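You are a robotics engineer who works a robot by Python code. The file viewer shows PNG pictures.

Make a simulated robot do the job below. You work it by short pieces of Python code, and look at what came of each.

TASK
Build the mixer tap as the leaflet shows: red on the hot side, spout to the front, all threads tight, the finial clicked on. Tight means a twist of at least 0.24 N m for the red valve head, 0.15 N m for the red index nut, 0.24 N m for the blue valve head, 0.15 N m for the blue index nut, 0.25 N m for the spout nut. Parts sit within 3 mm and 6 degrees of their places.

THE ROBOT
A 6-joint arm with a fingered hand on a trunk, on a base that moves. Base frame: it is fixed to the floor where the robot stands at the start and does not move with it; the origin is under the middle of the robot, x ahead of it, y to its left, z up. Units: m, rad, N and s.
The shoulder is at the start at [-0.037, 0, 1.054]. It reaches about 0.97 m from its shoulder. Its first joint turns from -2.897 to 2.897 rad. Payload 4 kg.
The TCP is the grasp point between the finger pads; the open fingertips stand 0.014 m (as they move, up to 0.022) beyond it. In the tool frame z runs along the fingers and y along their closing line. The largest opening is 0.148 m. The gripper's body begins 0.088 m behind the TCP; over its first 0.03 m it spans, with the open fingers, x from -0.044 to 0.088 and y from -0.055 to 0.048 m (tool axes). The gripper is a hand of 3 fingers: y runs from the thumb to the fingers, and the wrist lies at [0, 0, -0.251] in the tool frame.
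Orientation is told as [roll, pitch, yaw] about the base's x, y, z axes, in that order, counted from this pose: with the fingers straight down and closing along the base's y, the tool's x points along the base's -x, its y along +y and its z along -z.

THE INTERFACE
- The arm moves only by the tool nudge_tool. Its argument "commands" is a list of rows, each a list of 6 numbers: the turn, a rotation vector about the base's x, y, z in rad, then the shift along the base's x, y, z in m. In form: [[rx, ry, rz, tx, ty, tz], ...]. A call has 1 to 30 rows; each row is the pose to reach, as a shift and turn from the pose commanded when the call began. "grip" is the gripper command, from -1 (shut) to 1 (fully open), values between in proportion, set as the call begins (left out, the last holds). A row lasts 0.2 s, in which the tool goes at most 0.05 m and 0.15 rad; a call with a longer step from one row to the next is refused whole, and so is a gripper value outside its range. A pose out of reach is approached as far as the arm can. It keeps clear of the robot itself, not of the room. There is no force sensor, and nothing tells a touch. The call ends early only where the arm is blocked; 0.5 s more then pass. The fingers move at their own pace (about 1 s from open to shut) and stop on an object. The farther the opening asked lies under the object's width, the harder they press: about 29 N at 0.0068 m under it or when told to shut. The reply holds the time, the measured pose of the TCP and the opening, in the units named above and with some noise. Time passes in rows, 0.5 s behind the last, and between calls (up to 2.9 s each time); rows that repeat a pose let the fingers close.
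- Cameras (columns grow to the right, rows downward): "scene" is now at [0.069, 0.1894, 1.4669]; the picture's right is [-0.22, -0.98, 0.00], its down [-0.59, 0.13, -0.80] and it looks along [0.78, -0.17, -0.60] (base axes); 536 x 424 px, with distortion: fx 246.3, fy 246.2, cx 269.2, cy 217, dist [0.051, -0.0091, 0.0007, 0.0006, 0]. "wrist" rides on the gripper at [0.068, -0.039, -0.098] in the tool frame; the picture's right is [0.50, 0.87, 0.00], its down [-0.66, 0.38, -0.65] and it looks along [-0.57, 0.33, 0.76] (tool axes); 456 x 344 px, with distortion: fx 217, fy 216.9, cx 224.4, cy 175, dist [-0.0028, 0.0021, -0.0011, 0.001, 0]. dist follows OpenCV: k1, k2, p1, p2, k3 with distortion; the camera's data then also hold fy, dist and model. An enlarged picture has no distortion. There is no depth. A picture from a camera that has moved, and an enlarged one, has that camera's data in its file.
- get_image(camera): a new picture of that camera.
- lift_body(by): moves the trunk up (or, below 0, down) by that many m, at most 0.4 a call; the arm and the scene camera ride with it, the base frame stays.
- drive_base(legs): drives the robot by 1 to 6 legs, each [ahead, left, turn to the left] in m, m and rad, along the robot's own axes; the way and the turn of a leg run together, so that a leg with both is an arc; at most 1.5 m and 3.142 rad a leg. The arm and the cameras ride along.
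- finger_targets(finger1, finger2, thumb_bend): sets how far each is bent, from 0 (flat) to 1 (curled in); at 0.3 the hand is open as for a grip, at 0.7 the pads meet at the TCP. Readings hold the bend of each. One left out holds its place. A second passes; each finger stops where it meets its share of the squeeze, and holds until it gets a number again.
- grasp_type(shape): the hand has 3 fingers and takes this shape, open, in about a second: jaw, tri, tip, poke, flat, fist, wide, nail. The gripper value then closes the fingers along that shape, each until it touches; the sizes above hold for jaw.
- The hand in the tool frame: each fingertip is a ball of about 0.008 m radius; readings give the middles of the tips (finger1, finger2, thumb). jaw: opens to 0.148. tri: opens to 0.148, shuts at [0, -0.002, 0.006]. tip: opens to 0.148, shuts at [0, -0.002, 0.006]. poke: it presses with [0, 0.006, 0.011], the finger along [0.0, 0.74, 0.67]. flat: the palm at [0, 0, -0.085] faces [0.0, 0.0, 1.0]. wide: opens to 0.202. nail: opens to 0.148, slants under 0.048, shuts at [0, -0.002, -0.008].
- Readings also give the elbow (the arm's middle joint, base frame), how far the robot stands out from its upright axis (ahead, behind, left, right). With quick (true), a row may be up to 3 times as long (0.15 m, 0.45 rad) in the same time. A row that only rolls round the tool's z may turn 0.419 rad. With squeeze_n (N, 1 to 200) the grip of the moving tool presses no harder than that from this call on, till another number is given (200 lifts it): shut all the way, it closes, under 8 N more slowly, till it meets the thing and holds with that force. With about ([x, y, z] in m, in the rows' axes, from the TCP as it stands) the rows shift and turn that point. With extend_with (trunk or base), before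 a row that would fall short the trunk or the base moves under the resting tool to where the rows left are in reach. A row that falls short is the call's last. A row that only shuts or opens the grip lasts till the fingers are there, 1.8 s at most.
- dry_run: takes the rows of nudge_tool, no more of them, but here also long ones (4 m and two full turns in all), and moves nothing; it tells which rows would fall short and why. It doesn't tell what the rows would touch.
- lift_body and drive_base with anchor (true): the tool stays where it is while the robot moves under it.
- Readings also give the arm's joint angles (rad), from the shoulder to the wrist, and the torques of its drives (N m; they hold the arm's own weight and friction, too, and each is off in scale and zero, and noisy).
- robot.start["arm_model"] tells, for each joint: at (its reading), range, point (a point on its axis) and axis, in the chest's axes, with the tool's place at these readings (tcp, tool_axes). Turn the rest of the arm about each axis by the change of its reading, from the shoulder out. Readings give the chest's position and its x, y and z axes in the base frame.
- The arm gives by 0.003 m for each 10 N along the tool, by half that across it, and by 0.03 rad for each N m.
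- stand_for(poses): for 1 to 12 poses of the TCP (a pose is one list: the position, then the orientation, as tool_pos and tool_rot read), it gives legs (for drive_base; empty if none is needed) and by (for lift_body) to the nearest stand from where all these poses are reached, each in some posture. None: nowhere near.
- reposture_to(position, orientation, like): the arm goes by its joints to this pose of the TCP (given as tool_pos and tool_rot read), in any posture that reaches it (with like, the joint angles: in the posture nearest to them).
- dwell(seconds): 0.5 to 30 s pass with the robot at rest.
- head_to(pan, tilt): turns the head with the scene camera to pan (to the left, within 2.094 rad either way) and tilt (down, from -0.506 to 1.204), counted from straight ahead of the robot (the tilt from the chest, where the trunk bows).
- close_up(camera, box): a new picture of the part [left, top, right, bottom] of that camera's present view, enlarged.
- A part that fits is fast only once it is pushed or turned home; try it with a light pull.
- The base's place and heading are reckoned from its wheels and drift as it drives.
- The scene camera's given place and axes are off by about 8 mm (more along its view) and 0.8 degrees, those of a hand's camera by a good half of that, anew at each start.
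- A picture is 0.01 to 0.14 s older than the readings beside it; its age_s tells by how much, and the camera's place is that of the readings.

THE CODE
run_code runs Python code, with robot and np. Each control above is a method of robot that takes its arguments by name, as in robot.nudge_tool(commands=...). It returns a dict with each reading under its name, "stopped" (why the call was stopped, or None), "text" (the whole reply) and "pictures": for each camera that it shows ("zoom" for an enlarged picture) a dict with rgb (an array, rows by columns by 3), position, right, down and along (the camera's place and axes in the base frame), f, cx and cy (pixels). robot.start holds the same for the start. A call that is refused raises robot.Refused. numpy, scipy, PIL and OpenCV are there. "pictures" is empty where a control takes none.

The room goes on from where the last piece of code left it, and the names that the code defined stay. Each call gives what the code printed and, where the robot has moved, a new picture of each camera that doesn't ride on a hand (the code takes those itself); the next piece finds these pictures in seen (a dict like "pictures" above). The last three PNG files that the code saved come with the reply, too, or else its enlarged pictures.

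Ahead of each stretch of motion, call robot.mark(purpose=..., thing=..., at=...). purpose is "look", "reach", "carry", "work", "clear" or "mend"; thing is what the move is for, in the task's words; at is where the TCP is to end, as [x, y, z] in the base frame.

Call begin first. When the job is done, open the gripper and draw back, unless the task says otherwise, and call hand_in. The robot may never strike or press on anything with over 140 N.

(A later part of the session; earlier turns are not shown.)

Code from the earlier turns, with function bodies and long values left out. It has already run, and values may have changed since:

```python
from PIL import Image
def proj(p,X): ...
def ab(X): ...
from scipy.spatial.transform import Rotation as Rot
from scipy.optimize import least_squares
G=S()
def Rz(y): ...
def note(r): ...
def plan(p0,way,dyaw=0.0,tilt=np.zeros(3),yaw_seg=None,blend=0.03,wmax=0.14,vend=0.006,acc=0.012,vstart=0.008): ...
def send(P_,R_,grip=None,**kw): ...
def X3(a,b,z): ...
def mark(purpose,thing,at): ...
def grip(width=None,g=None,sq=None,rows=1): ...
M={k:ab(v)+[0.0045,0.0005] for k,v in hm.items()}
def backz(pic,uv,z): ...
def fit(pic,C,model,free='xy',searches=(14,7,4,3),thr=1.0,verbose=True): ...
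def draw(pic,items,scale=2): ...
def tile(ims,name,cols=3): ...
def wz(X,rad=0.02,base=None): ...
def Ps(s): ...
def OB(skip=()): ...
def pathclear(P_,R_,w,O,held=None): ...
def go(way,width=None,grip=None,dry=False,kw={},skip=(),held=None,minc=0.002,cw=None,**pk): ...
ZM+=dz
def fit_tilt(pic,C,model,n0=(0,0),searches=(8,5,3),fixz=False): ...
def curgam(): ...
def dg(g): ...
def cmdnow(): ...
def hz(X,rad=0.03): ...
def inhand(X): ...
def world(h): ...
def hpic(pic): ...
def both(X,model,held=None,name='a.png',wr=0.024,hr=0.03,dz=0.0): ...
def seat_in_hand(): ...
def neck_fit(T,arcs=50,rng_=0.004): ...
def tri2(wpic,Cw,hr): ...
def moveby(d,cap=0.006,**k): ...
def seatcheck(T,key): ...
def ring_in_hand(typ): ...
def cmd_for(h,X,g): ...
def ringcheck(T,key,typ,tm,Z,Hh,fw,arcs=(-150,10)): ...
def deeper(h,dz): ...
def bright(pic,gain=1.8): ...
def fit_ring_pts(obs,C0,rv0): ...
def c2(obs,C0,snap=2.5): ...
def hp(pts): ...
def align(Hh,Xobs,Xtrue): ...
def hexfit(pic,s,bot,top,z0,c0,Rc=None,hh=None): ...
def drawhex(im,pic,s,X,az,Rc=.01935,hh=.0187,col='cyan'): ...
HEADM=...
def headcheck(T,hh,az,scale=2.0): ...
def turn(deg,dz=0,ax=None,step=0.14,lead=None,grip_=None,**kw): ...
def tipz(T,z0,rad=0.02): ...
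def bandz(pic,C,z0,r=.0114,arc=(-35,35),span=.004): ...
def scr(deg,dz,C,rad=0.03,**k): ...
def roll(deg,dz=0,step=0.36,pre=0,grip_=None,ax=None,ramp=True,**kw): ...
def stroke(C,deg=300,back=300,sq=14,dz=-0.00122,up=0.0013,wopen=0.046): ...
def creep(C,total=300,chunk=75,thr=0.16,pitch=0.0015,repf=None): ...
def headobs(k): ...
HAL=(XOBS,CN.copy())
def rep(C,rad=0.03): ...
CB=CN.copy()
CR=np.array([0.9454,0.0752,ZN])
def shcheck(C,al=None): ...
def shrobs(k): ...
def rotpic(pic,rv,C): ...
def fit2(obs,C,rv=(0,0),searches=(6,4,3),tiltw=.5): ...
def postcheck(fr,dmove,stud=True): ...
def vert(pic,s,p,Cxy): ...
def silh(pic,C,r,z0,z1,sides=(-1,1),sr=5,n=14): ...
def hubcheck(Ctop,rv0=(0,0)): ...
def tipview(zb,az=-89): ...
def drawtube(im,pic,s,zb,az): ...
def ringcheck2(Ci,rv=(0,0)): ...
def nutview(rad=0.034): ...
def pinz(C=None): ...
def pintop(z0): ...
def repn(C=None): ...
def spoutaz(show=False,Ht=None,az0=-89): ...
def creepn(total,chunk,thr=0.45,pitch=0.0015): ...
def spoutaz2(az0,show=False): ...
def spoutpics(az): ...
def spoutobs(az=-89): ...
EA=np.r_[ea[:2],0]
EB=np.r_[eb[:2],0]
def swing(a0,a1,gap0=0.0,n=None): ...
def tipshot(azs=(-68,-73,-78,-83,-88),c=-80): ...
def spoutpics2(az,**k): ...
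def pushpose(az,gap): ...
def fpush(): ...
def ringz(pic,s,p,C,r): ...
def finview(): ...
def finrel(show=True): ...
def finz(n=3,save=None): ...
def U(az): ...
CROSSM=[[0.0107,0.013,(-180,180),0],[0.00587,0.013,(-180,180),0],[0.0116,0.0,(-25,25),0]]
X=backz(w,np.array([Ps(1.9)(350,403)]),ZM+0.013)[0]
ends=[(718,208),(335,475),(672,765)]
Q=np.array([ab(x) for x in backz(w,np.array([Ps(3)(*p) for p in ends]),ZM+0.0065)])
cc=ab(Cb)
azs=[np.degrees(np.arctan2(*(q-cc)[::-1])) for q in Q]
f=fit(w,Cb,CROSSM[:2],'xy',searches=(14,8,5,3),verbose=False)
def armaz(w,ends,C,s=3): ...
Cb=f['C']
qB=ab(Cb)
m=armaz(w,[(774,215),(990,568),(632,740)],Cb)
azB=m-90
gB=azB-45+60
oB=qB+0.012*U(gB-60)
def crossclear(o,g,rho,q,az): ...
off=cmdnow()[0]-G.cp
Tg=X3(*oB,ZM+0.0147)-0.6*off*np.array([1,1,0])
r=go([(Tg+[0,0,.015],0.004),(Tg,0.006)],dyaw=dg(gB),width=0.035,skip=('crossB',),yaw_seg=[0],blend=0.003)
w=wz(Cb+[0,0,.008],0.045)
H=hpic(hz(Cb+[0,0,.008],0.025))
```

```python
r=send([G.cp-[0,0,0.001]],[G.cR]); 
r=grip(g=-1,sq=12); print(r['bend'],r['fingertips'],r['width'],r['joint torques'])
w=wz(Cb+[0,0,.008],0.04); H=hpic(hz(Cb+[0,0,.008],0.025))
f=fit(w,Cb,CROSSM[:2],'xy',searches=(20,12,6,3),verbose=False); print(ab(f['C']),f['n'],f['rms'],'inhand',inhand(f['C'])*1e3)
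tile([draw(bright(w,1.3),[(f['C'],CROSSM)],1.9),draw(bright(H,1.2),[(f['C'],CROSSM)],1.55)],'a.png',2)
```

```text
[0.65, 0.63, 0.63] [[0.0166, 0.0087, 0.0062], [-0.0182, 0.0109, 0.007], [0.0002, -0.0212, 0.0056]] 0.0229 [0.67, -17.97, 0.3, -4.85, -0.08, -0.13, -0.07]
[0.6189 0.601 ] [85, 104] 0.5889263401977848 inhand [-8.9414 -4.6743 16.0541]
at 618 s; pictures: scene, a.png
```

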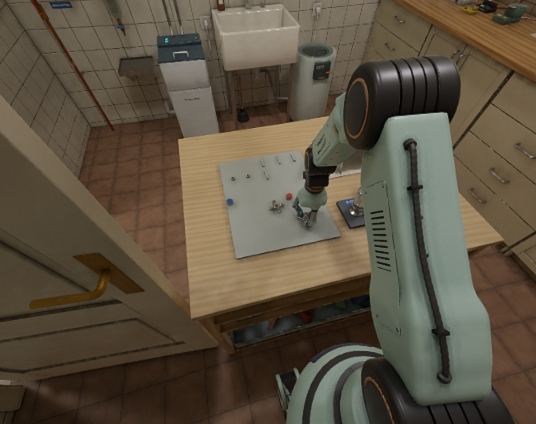

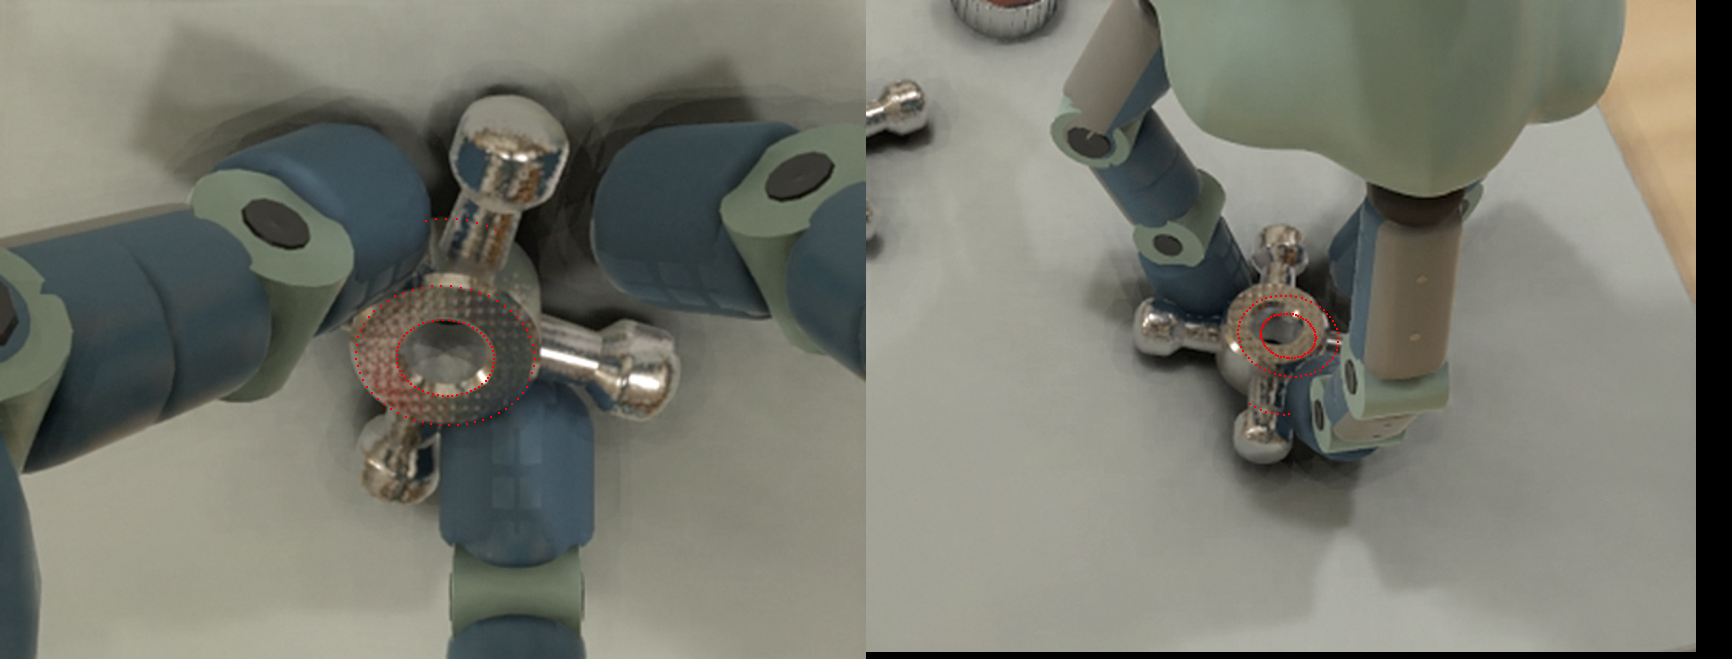

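```python
r=robot.finger_targets(finger1=0.70); note(r); print(r['bend'],r['fingertips'],r['width'],r['joint torques'])
w=wz(Cb+[0,0,.008],0.04); H=hpic(hz(Cb+[0,0,.008],0.025))
f=fit(w,f['C'],CROSSM[:2],'xy',searches=(20,12,6,3),verbose=False); print(ab(f['C']),f['n'],f['rms'],'inhand',inhand(f['C'])*1e3)
tile([draw(bright(w,1.3),[(f['C'],CROSSM)],1.9),draw(bright(H,1.2),[(f['C'],CROSSM)],1.55)],'a.png',2)
```

```text
[0.7, 0.63, 0.63] [[0.0073, 0.0041, 0.0063], [-0.0175, 0.0109, 0.0062], [-0.0009, -0.0224, 0.0056]] 0.0113 [0.71, -18.19, 0.04, -4.49, 0.06, -0.11, -0.04]
[0.6195 0.6008] [89, 105] 0.696923387243117 inhand [-9.2985 -5.4834 15.8406]
at 620 s; pictures: scene, a.png
```

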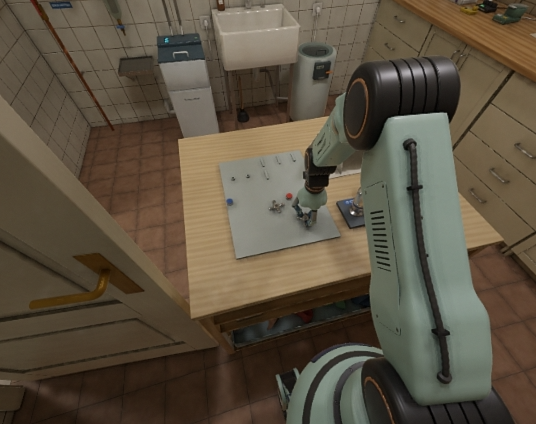

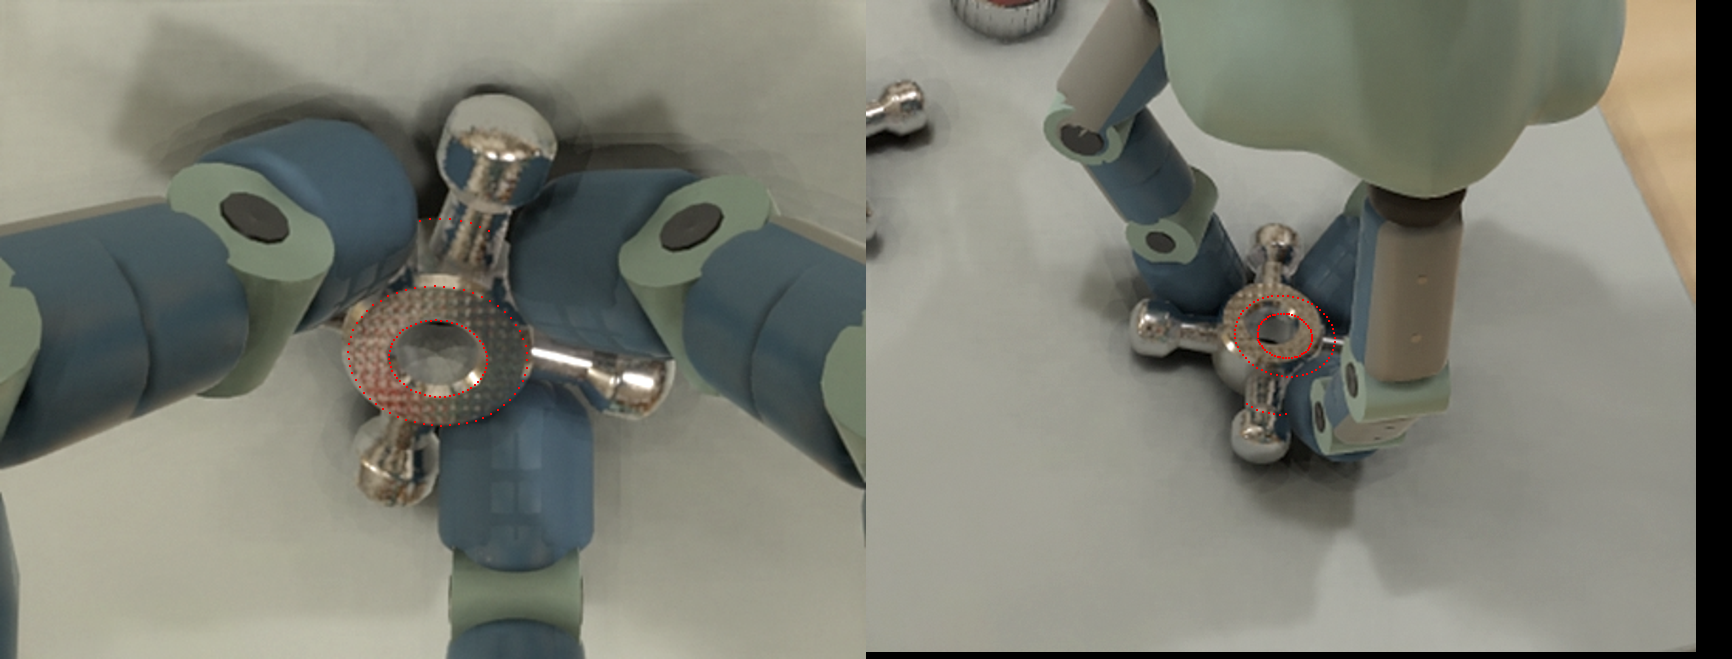

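```python
hc_=inhand(f['C'])
m=armaz(w,[(497,150),(628,368),(397,457)],f['C'],1.9); armoff=m-90-curgam(); print('arm az - gamma',armoff)
CBX=np.r_[CB[:2],0.9516]; CRX=np.r_[CR[:2],0.9516]
gP=1-90-armoff; print(gP)
mark('carry','cross handle',cmd_for(hc_,CBX,gP))
r=go([(G.cp+[0,0,.022],0.008)],skip=('crossB',),cw=0.03)
X=world(hc_); w=wz(X+[0,0,.008],0.04); H=hpic(hz(X+[0,0,.008],0.025))
f=fit(w,X,CROSSM[:2],'xy',searches=(10,6,3),verbose=False); print('inhand',inhand(f['C'])*1e3,f['n'],f['rms'],r['fingertips'])
tile([draw(bright(w,1.3),[(X,CROSSM)],1.9),draw(bright(H,1.2),[(X,CROSSM)],1.55)],'a.png',2)
```

```text
[-111.3  159.7   67.8] mean mod 90: -21.3 [np.float64(25.4), np.float64(24.6), np.float64(23.5)]
arm az - gamma -16.55496895505661
-72.44503104494339
rows 3 clear 34.9 mm ('crossA', 0) 
inhand [-10.2161  -3.7456  15.8431] [47, 58] 0.7730697901709294 [[0.0073, 0.0041, 0.0063], [-0.0175, 0.0109, 0.0062], [-0.0001, -0.021, 0.0066]]
at 621 s; pictures: scene, a.png
```

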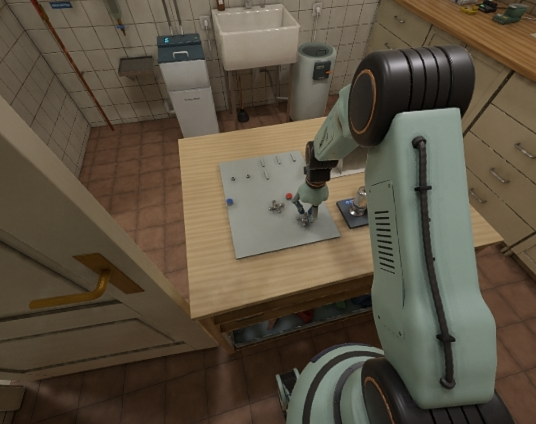

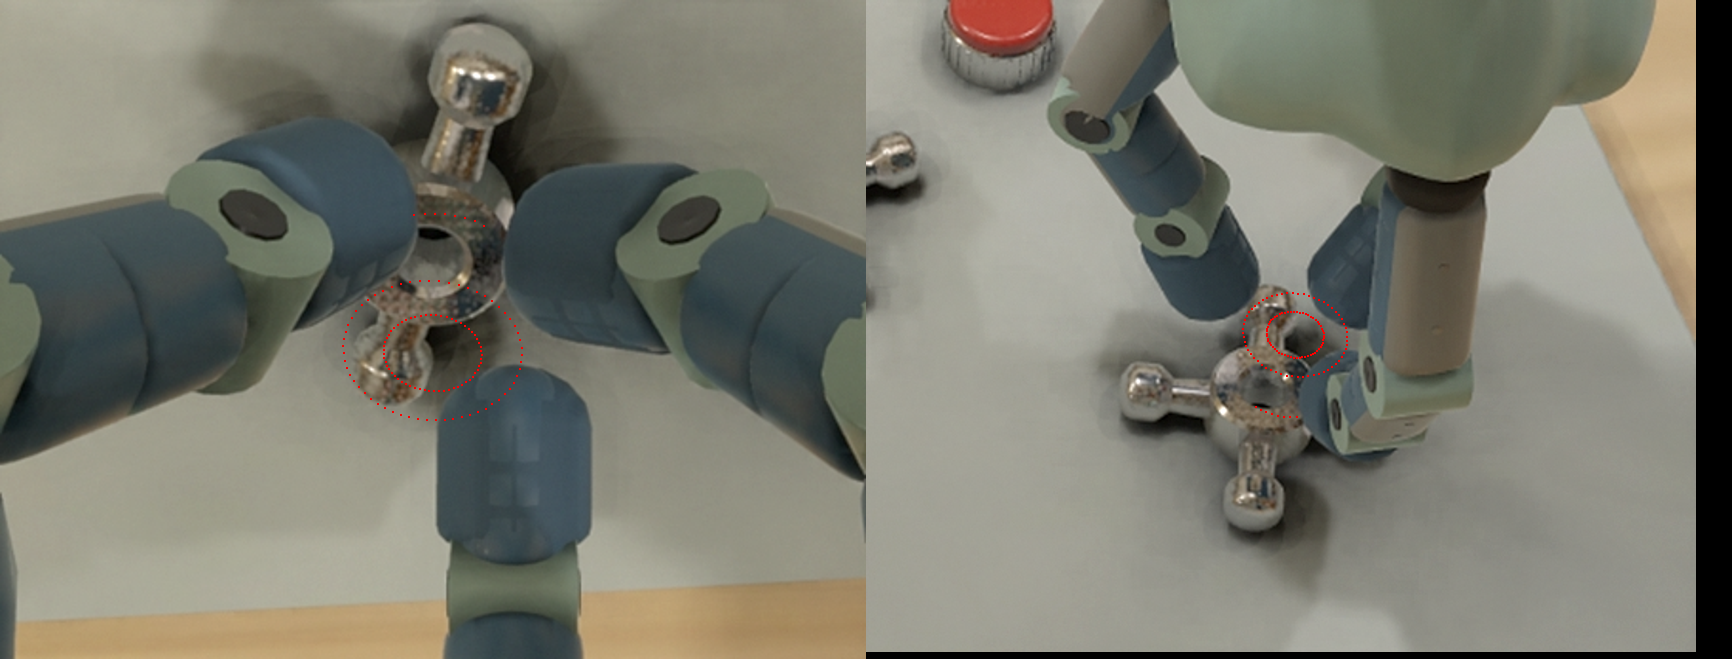

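```python
mark('mend','cross handle',X3(*oB,ZM+0.0147))
r=robot.finger_targets(finger1=0.66,finger2=0.605,thumb_bend=0.605); note(r); print(r['bend'],r['fingertips'])
w=wz(Cb+[0,0,.008],0.04)
f=fit(w,Cb,[[0.0107,0.013,(-180,180),0],[0.00587,0.013,(-180,180),0]],'xy',searches=(14,8,5,3),verbose=False); print(ab(f['C']),f['n'],f['rms'])
draw(bright(w,1.3),[(f['C'],CROSSM)],3).save('a.png')
```

```text
[0.66, 0.6, 0.6] [[0.0132, 0.0075, 0.006], [-0.0233, 0.0129, 0.0059], [-0.0006, -0.0256, 0.0066]]
[0.6219 0.6018] [71, 105] 0.6201423007204361
at 622 s; pictures: scene, a.png
```

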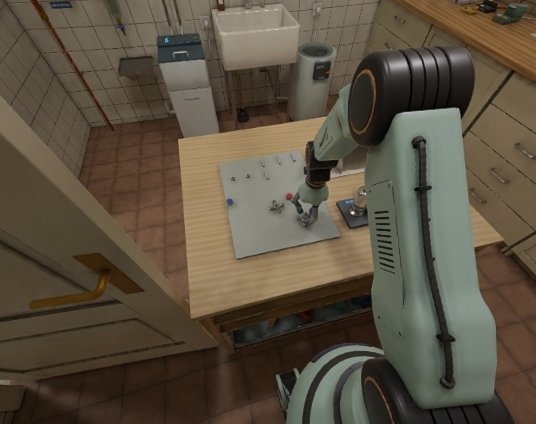

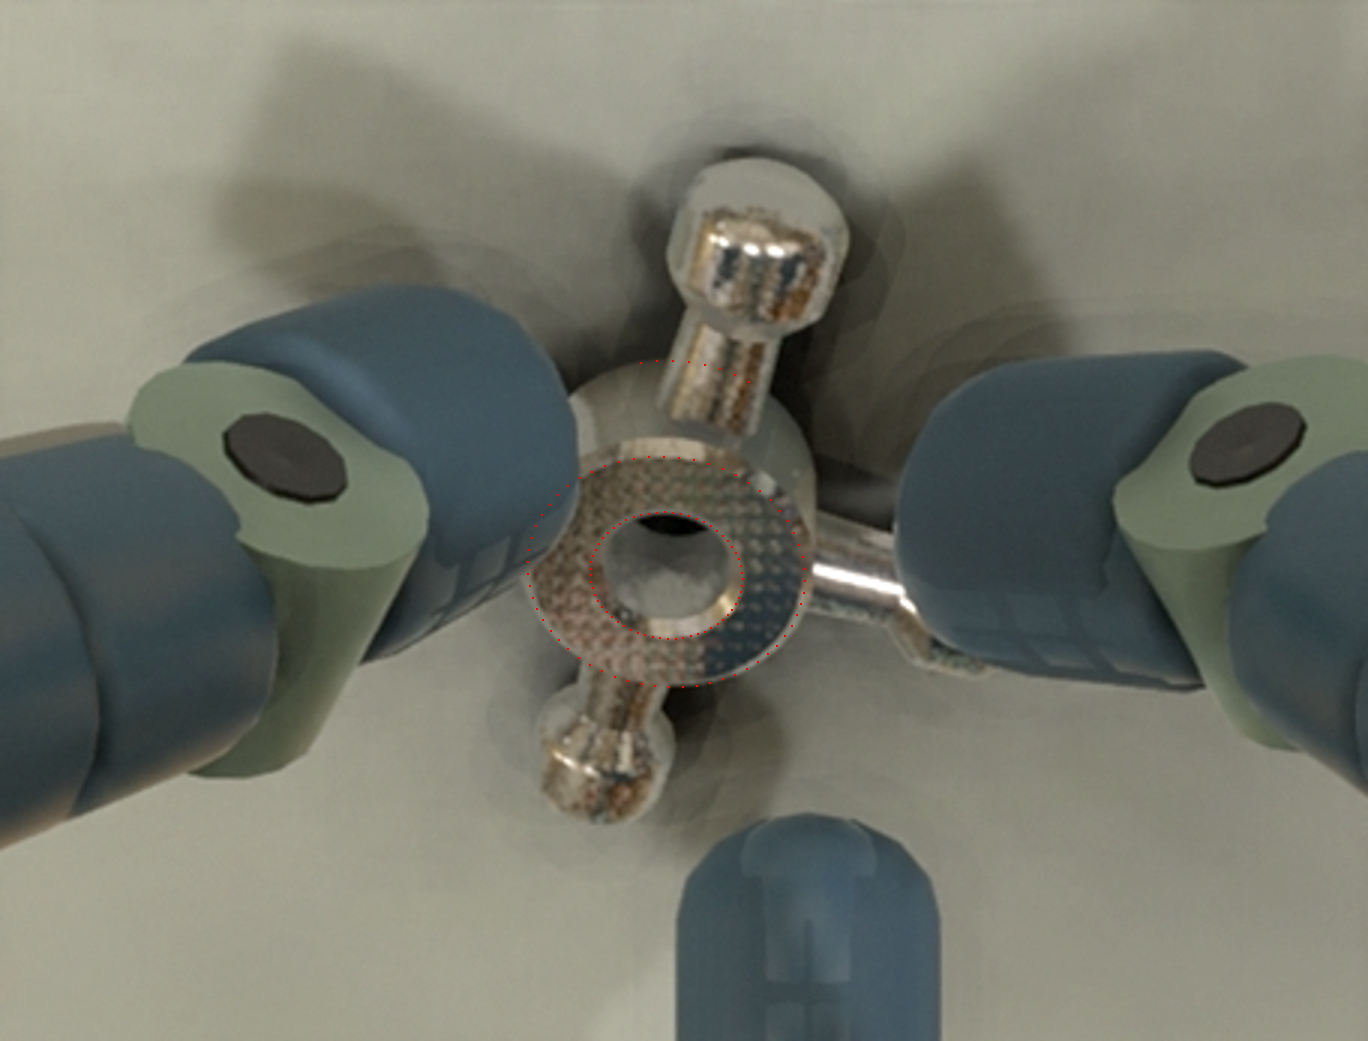

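```python
Cb=f['C']; qB=ab(Cb); M['crossB']=qB
m=armaz(w,[(757,247),(605,755)],Cb); azB=m-90; gB=azB+15; oB=qB+0.0118*U(gB-60)
print(gB,crossclear(oB,gB,0.0265,qB,azB))
off=cmdnow()[0]-G.cp; print(off)
Tg=X3(*oB,ZM+0.0143)-0.7*off*np.array([1,1,0])
r=go([(Tg+[0,0,.014],0.006),(Tg,0.006)],dyaw=dg(gB),cw=0.037,skip=('crossB',),yaw_seg=[0],blend=0.003,kw=dict(squeeze_n=18))
print('actual-target',(cmdnow()[0]-X3(*oB,ZM+0.0147))*1e3, r['joint torques'],r['fingertips'])
r=robot.finger_targets(finger1=0.715,finger2=0.655,thumb_bend=0.655); note(r); print(r['bend'],r['fingertips'],r['width'],r['joint torques'])
w=wz(Cb+[0,0,.008],0.04); H=hpic(hz(Cb+[0,0,.008],0.025))
f=fit(w,Cb,CROSSM[:2],'xy',searches=(20,12,6,3),verbose=False); print(ab(f['C']),f['n'],f['rms'],'inhand',inhand(f['C'])*1e3)
tile([draw(bright(w,1.3),[(f['C'],CROSSM)],1.9),draw(bright(H,1.2),[(f['C'],CROSSM)],1.55)],'a.png',2)
```

```text
[-111.6   68.7] mean mod 90: -21.4 [np.float64(25.1), np.float64(24.2)]
-96.43578299391713 [np.float64(13.4), np.float64(2.6), np.float64(2.6)]
[0.0022 0.0001 0.0006]
rows 4 clear 31.8 mm ('crossA', 3) 
actual-target [-0.3678  0.4391  0.9023] [0.48, -19.14, 0.26, -4.81, 0.11, -0.07, 0.01] [[0.0136, 0.0084, 0.0058], [-0.0233, 0.0129, 0.0059], [-0.0006, -0.0256, 0.0066]]
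[0.71, 0.63, 0.65] [[0.0061, 0.0028, 0.0044], [-0.0158, 0.0101, 0.0067], [0.0002, -0.0176, 0.006]] 0.0058 [0.67, -19.07, -0.04, -4.45, 0.05, -0.23, -0.03]
[0.6203 0.6034] [77, 101] 0.6813534044975358 inhand [-10.7914  -4.2463  15.845 ]
at 624 s; pictures: scene, a.png
```

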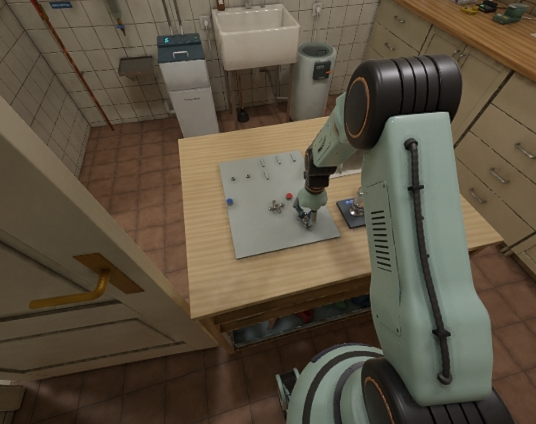

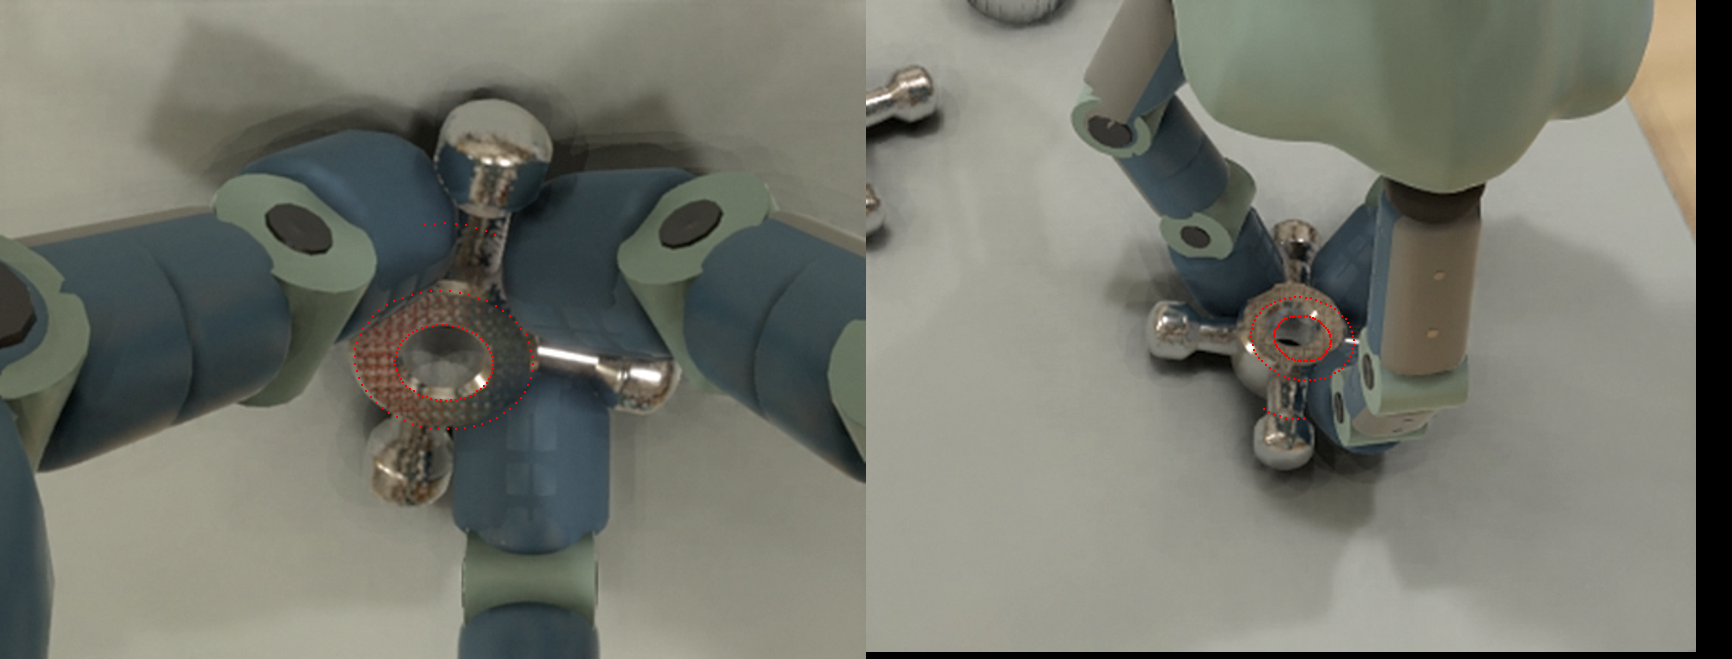

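```python
hc_=inhand(f['C'])
mark('carry','cross handle',cmd_for(hc_,CBX,gP))
r=go([(G.cp+[0,0,.022],0.008)],skip=('crossB',),cw=0.03)
X=world(hc_); w=wz(X+[0,0,.008],0.036); H=hpic(hz(X+[0,0,.008],0.025))
F=fit_tilt(w,X,CROSSM[:2]); print(F['C'] if isinstance(F,dict) else F)
f=fit(w,X,CROSSM[:2],'xy',searches=(10,6,3),verbose=False); print('inhand',inhand(f['C'])*1e3,f['n'],f['rms'],r['fingertips'])
tile([draw(bright(w,1.3),[(X,CROSSM)],1.9),draw(bright(H,1.2),[(X,CROSSM)],1.55)],'a.png',2)
```

```text
rows 3 clear 35.0 mm ('crossA', 0) 
C [ 1.1093 -0.2335  0.8542] normal [0.1148 0.0025 0.9934] tilt deg 6.6 inl 185 235 rms 0.62
[ 1.1093 -0.2335  0.8542]
inhand [-11.1607  -4.8156  15.8465] [46, 95] 0.6434196616351222 [[0.0048, 0.0026, 0.0047], [-0.0174, 0.011, 0.0064], [-0.0007, -0.0174, 0.0052]]
at 625 s; pictures: scene, a.png
```

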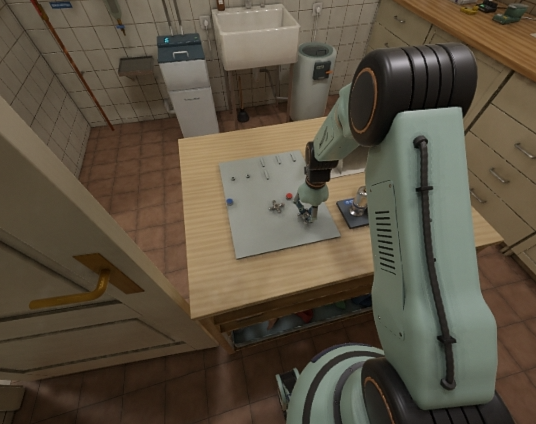

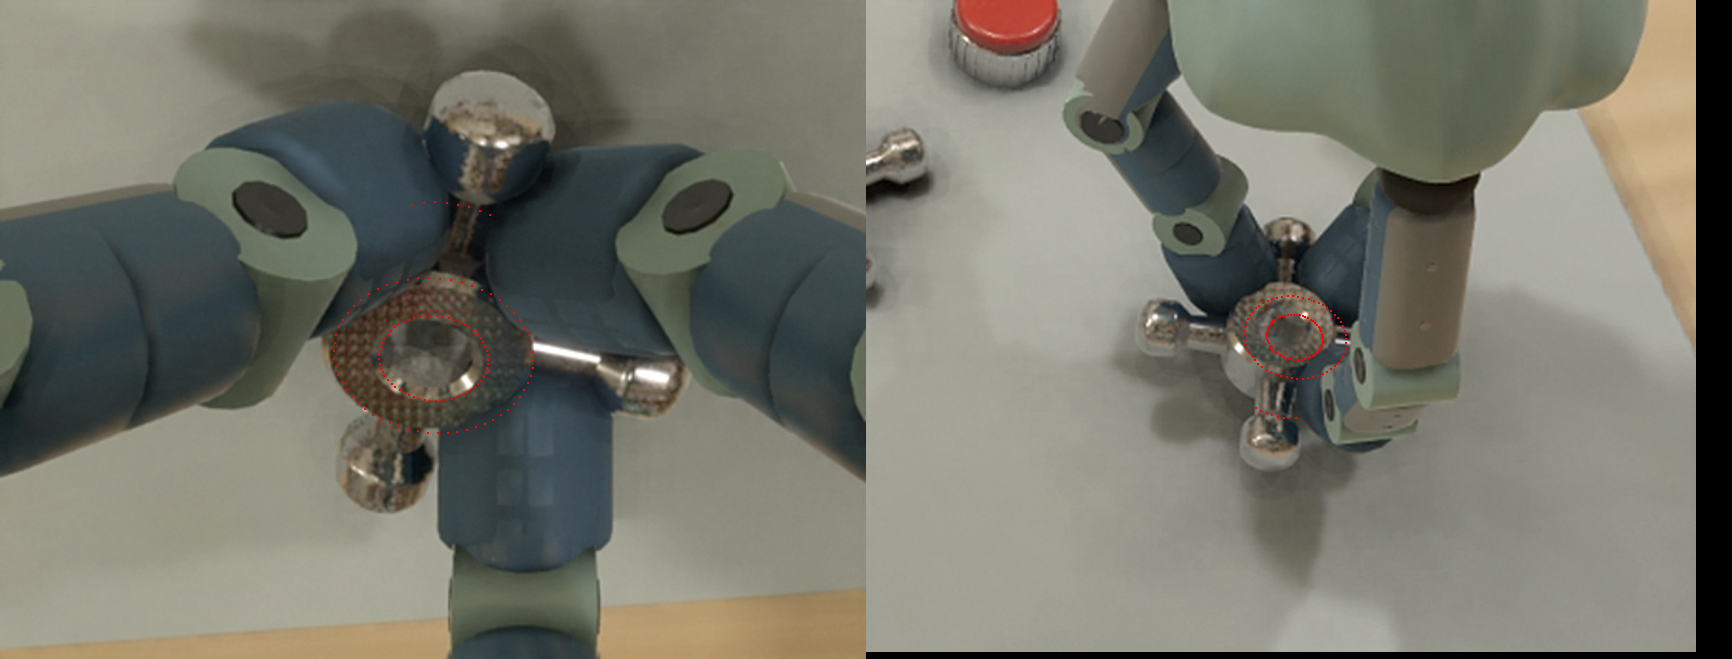

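```python
w=wz(X+[0,0,.008],0.034); H=hpic(hz(X+[0,0,.008],0.012))
Image.fromarray(bright(w,1.6)['rgb']).resize((w['rgb'].shape[1]*3,w['rgb'].shape[0]*3),Image.BICUBIC).save('a.png')
Image.fromarray(bright(H,1.4)['rgb']).resize((H['rgb'].shape[1]*2,H['rgb'].shape[0]*2),Image.BICUBIC).save('b.png')
```

```text
at 625 s; pictures: a.png, b.png
```

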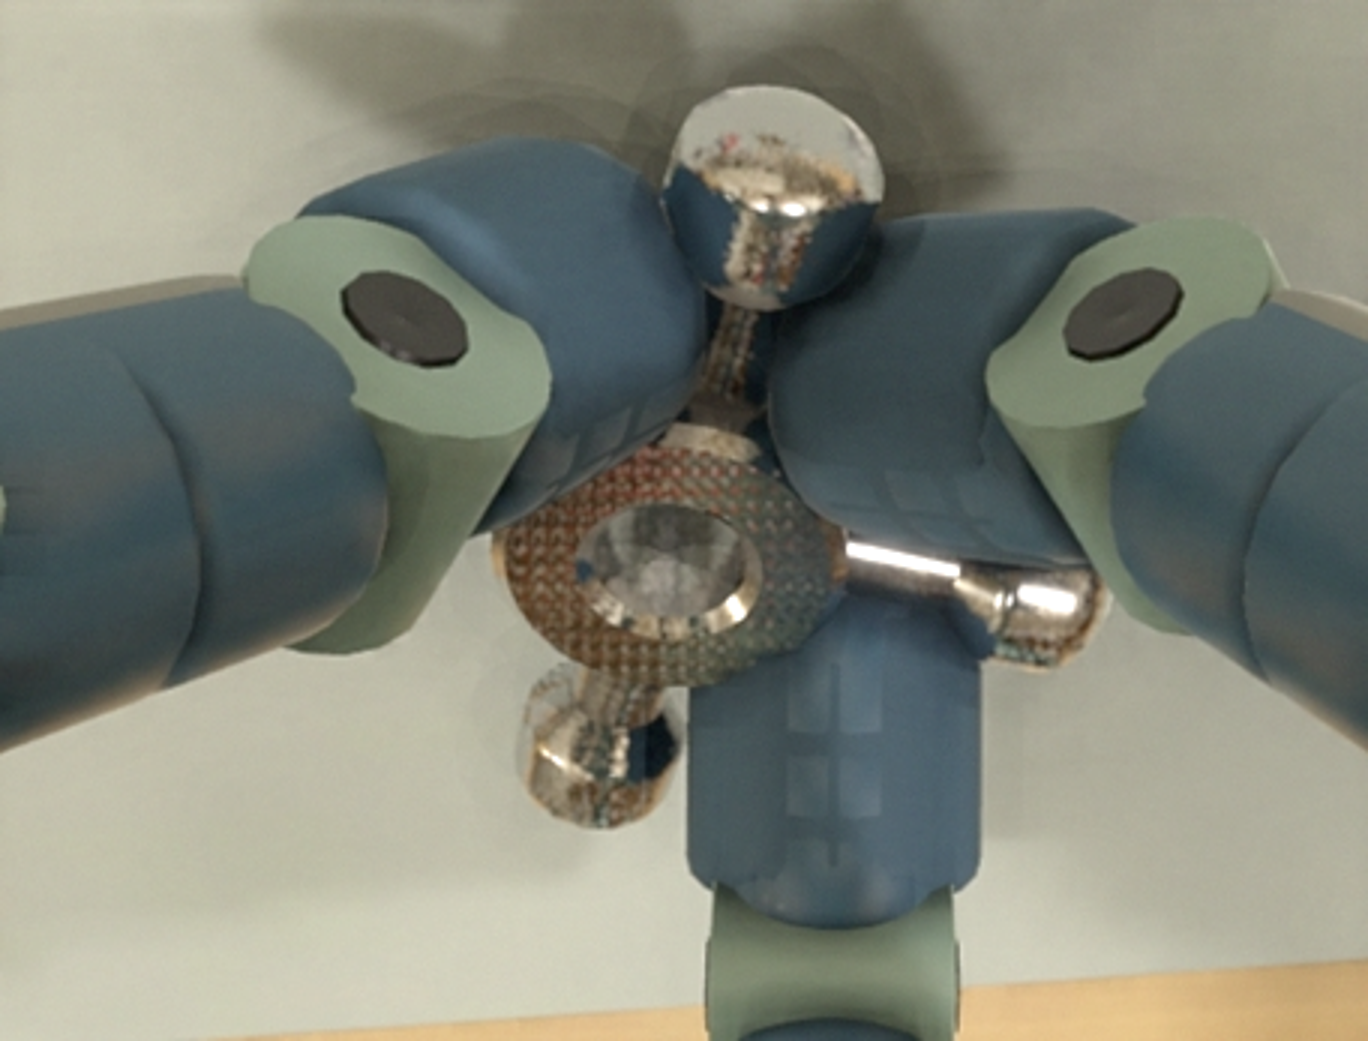

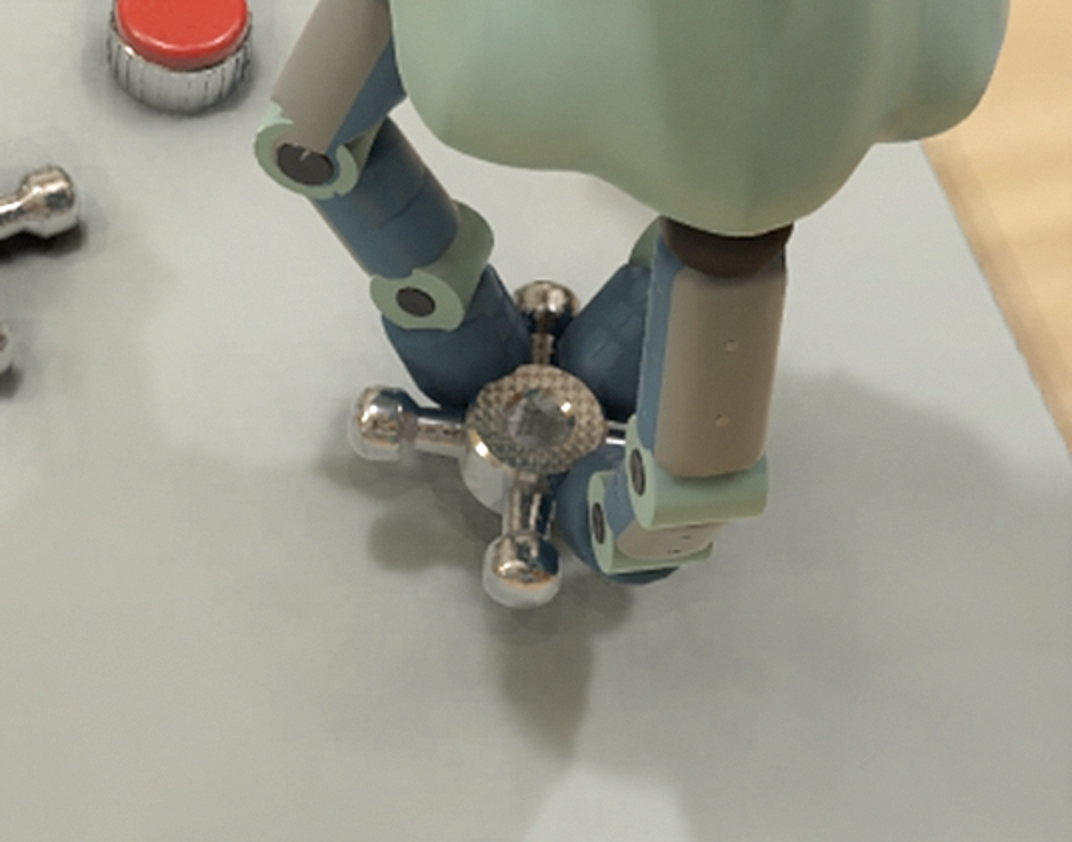

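```python
def crosspose(obsw,obsh,w,H,X0,az0,sw=3,sh=2,shiftw=0.3):
    """obs: dict k->(u,v); k=0..3 arm index (az0+90k) or 'h' hole centre on top"""
    def pts(x):
        Rm=Rot.from_rotvec([x[3],x[4],0]).as_matrix(); out={}
        for k in range(4):
            u=U(az0+np.degrees(x[5])+90*k); out[k]=x[:3]+Rm@(0.0245*(u[0]*EA+u[1]*EB)+np.array([0,0,.0065]))
        out['h']=x[:3]+Rm@np.array([0,0,.013]); return out
    def res(x):
        P=pts(x); o=[]
        for k,uv in obsw.items(): o+=list((proj(w,P[k][None])[0]-np.array(Ps(sw)(*uv)))/(1.0 if k=='h' else 1.5))
        for k,uv in obsh.items(): o+=list((proj(H,P[k][None])[0]+x[6:8]-np.array(Ps(sh)(*uv)))/1.0)
        return np.r_[o,x[6:8]*shiftw,(x[2]-X0[2])/0.001]
    s=least_squares(res,np.r_[X0,0,0,0,0,0],x_scale=[1e-3]*3+[.02]*3+[1,1]); x=s.x
    n=Rot.from_rotvec([x[3],x[4],0]).apply([0,0,1]); cov=np.linalg.inv(s.jac.T@s.jac)
    print('C',x[:3].round(4),'normal',n.round(3),'tilt %.1f (sd %.1f %.1f)'%(np.degrees(np.hypot(x[3],x[4])),*np.degrees(np.sqrt(np.diag(cov))[3:5])),'az %.1f'%(az0+np.degrees(x[5])),'shift',x[6:8].round(1),'res',s.fun.round(1))
    return x[:3],n,az0+np.degrees(x[5])
Cc,nc,azc=crosspose({0:(774,197),2:(602,745),3:(1033,597),'h':(668,571)},{0:(546,311),1:(384,424),2:(522,569),'h':(539,420)},w,H,X,-111.4,shiftw=0.05)
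print('inhand',inhand(Cc)*1e3)
```

```text
C [ 1.1107 -0.2329  0.8528] normal [ 0.09  -0.029  0.996] tilt 5.4 (sd 0.8 0.7) az -112.6 shift [-5.7 -4.6] res [ 1.   0.9 -0.3 -1.1 -0.5 -0.5 -0.2  0.1 -0.7  1.4  0.1  0.2  1.2 -0.6 -0.6 -1.  -0.3 -0.2  1.2]
inhand [-9.1832 -5.0885 14.6556]
at 625 s; pictures: none, as the robot has not moved
```

```python
from scipy.spatial.transform import Slerp
def goR(way,Rg,skip=(),held=None,cw=0.03,minc=0.002,dry=False,grip=None,kw={},**pk):
    rv=Rot.from_matrix(Rg@G.cR.T).as_rotvec()
    D=plan(G.cp,way,np.linalg.norm(rv),np.zeros(3),**pk)
    P_=[d[:3] for d in D]; R_=[Rot.from_rotvec(rv*d[3]).as_matrix()@G.cR for d in D]
    c=pathclear(P_,R_,cw,OB(skip),held)
    idx=np.unique(np.linspace(0,len(P_)-1,30).astype(int))
    t=robot.dry_run(commands=[[*map(float,Rot.from_matrix(R_[i]@G.cR.T).as_rotvec()),*map(float,P_[i]-G.cp)] for i in idx])['text'].split('\n')[0]
    print('rows',len(P_),'clear %.1f mm'%(c[0]*1e3),c[1:],'' if t.startswith('every') else t)
    if dry: return
    if c[0]<minc or not t.startswith('every'): raise RuntimeError('path refused by my own check')
    return send(P_,R_,grip,**kw)
def levelR(n,az,azgoal):
    n=np.array(n,float); n/=np.linalg.norm(n); ax=np.cross(n,[0,0,1]); Rl=Rot.from_rotvec(ax/np.linalg.norm(ax)*np.arcsin(np.linalg.norm(ax))).as_matrix()
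    return Rz(np.radians(azgoal-az))@Rl@G.cR
print(np.cross(EA,EB))
hc_=inhand(Cc)*0.6+0.4*inhand(F['C']); print(hc_*1e3)
Rg=levelR([0.095,-0.022,0.995],azc,-89)
ZTIP=0.9756
Tp=np.r_[CB[:2],ZTIP+0.005]-Rg@hc_-np.array([0.0015,0,0])
print(Tp)
way=[([G.cp[0],G.cp[1],0.93],0.03),(X3(0.55,0.605,1.012),0.04),([Tp[0],Tp[1],1.012],0.03),(Tp,0.008)]
goR(way,Rg,skip=('crossB',),held=(0.043,0.017),dry=True,blend=0.02,yaw_seg=[1,2])
```

```text
[-0.  0.  1.]
[-8.696  -5.392  14.0957]
[ 1.0125 -0.0606  0.9937]
rows 12 clear 8.4 mm ('tapblue', 11)
at 625 s; pictures: scene
```

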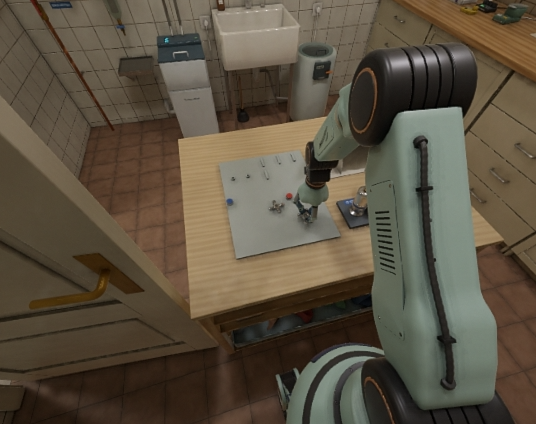

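```python
mark('carry','cross handle',np.r_[CB[:2],0.9516]-Rg@hc_)
r=goR(way,Rg,skip=('crossB',),held=(0.043,0.017),blend=0.02,yaw_seg=[1,2]); M.pop('crossB',None)
print(HEADM, r['fingertips'])
SPM=[[0.0063,0.9516-0.9,(-180,180),0],[0.0042,0.9656-0.9,(-90,90),0],[0.0235,0.938-0.9,(-90,90),0]]
def crossview(C,HA=None,rad=0.042):
    X=world(hc_); w=wz(X+[0,0,-.002],rad); H=hpic(hz(X+[0,0,-.003],0.02))
    if HA is not None: H=align(H,*HA)
    S=np.r_[C[:2],0.9]
    draw(bright(w,1.5),[(X,CROSSM),(S,SPM)],3).save('a.png'); draw(bright(H,1.4),[(X,CROSSM),(S,SPM)],2).save('b.png')
    print('cross-axis',(X-np.r_[C[:2],ZTIP])*1e3,'off',(cmdnow()[0]-G.cp)*1e3,'tq',G.last['joint torques']); return X,w,H
X,w,H=crossview(CB,HAL)
```

```text
rows 12 clear 8.4 mm ('tapblue', 11) 
[[0.0116, 0.035, (-80, 80), 0], [0.0116, 0.0385, (-180, 180), 0], [0.0063, 0.053, (-100, 100), 0], [0.0042, 0.067, (-100, 100), 0], [0.003, 0.077, (-180, 180), 0]] [[0.005, 0.0024, 0.0046], [-0.0174, 0.011, 0.0064], [-0.0007, -0.0174, 0.0052]]
cross-axis [ 0.6134 -0.3224  5.4168] off [ 2.0826 -0.2942  0.3852] tq [0.96, -20.43, 0.22, -6.4, -0.01, 0.07, -0.03]
at 628 s; pictures: scene, a.png, b.png
```

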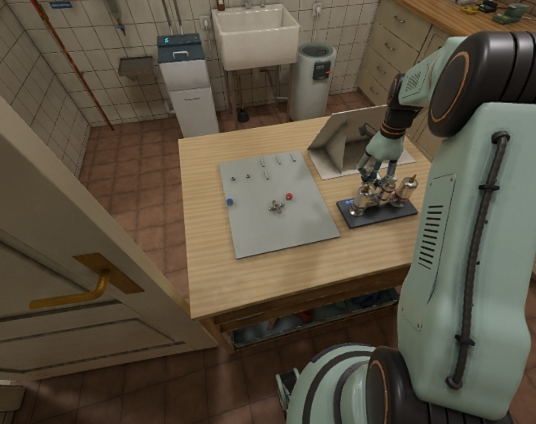

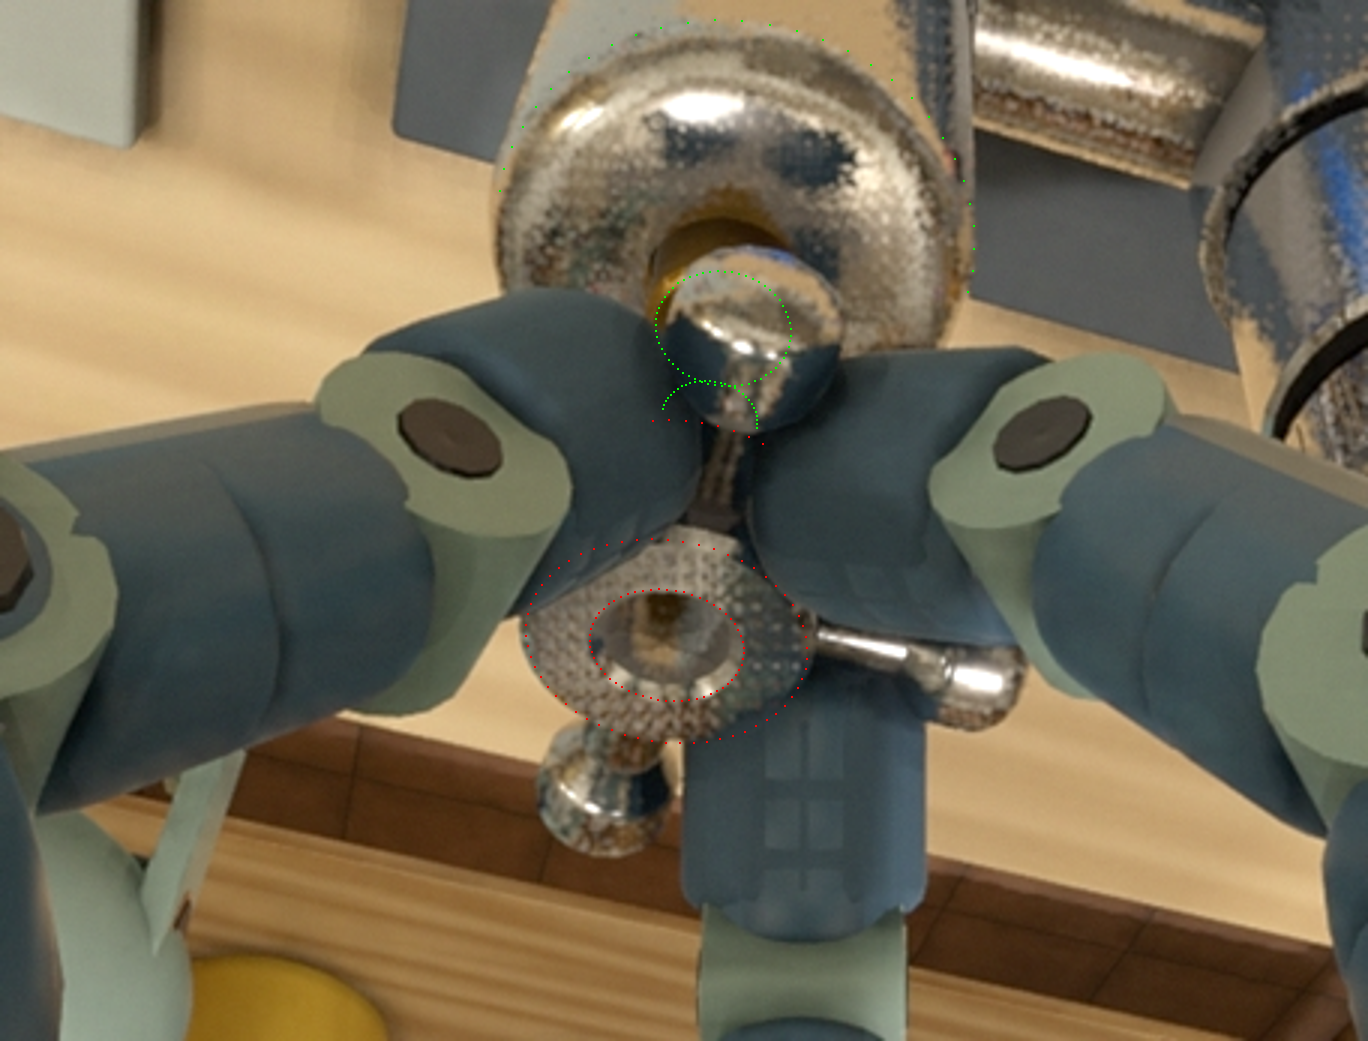

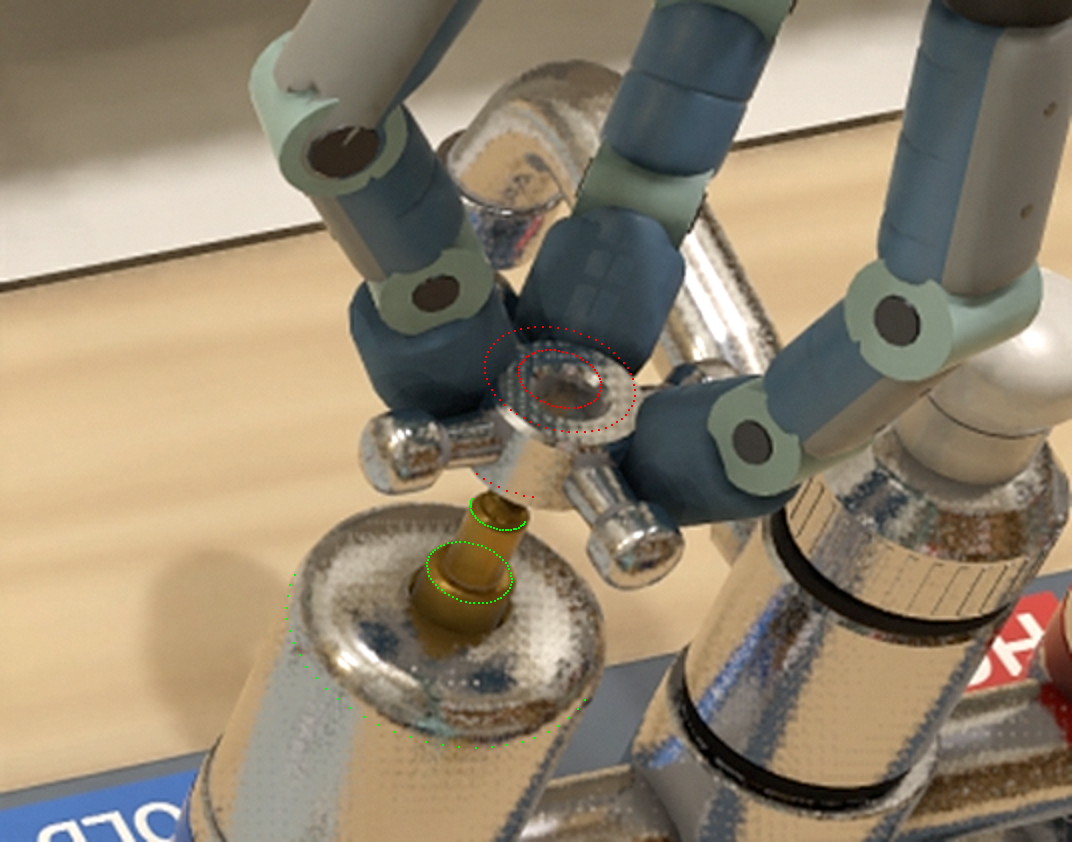

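```python
Cc,nc,azc=crosspose({0:(752,337),2:(603,790),3:(958,672),'h':(664,644)},{1:(402,452),2:(634,543),'h':(567,390)},w,H,X-[0,0,.0015],-89,shiftw=2)
print('cross-tip',(Cc-np.r_[CB[:2],ZTIP])*1e3,'inhand',inhand(Cc)*1e3)
F=fit2([(w,CROSSM[:2]),(H,[[0.0107,0.013,(-180,180),0],[0.00587,0.013,(-180,180),0],[0.0116,0.0,(-50,30),0]])],Cc,searches=(5,3,3))
print('cross-tip',(F['C']-np.r_[CB[:2],ZTIP])*1e3)
```

```text
C [ 1.0276 -0.0625  0.9797] normal [-0.04   0.001  0.999] tilt 2.3 (sd 0.7 0.9) az -89.7 shift [ 0.8 -0.1] res [ 0.9  1.3  0.7  0.6  0.6 -1.7  0.5  1.7 -1.5  0.5 -0.4 -1.3 -1.3  1.4  1.6 -0.3  0.1]
cross-tip [2.444  0.5624 4.0542] inhand [-10.5525  -5.0298  15.649 ]
C [ 1.0272 -0.0632  0.9797] normal [-0.0194  0.0424  0.9989] tilt 2.7 inl 309 488 rms 0.63
cross-tip [ 2.0516 -0.0776  4.1067]
at 628 s; pictures: none, as the robot has not moved
```

```python
hc_=inhand((Cc+F['C'])/2)
Rn=Rot.from_rotvec([0.008,0.025,0]).as_matrix()@Rz(np.radians(0.7))@G.cR
Xc=G.cp+G.cR@hc_
d=np.array([-0.0019,-0.0002,0])
P_=[Xc+d+[0,0,dz]-Rn@hc_ for dz in (-0.001,-0.004,-0.008,-0.011)]
r=send(P_,[Rn]*4)
X,w,H=crossview(CB,HAL)
```

```text
cross-axis [ 0.2245  0.5041 -6.2266] off [1.9754 0.1271 1.0986] tq [1.29, -20.43, -0.13, -6.28, 0.08, 0.04, 0.0]
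at 629 s; pictures: scene, a.png, b.png
```

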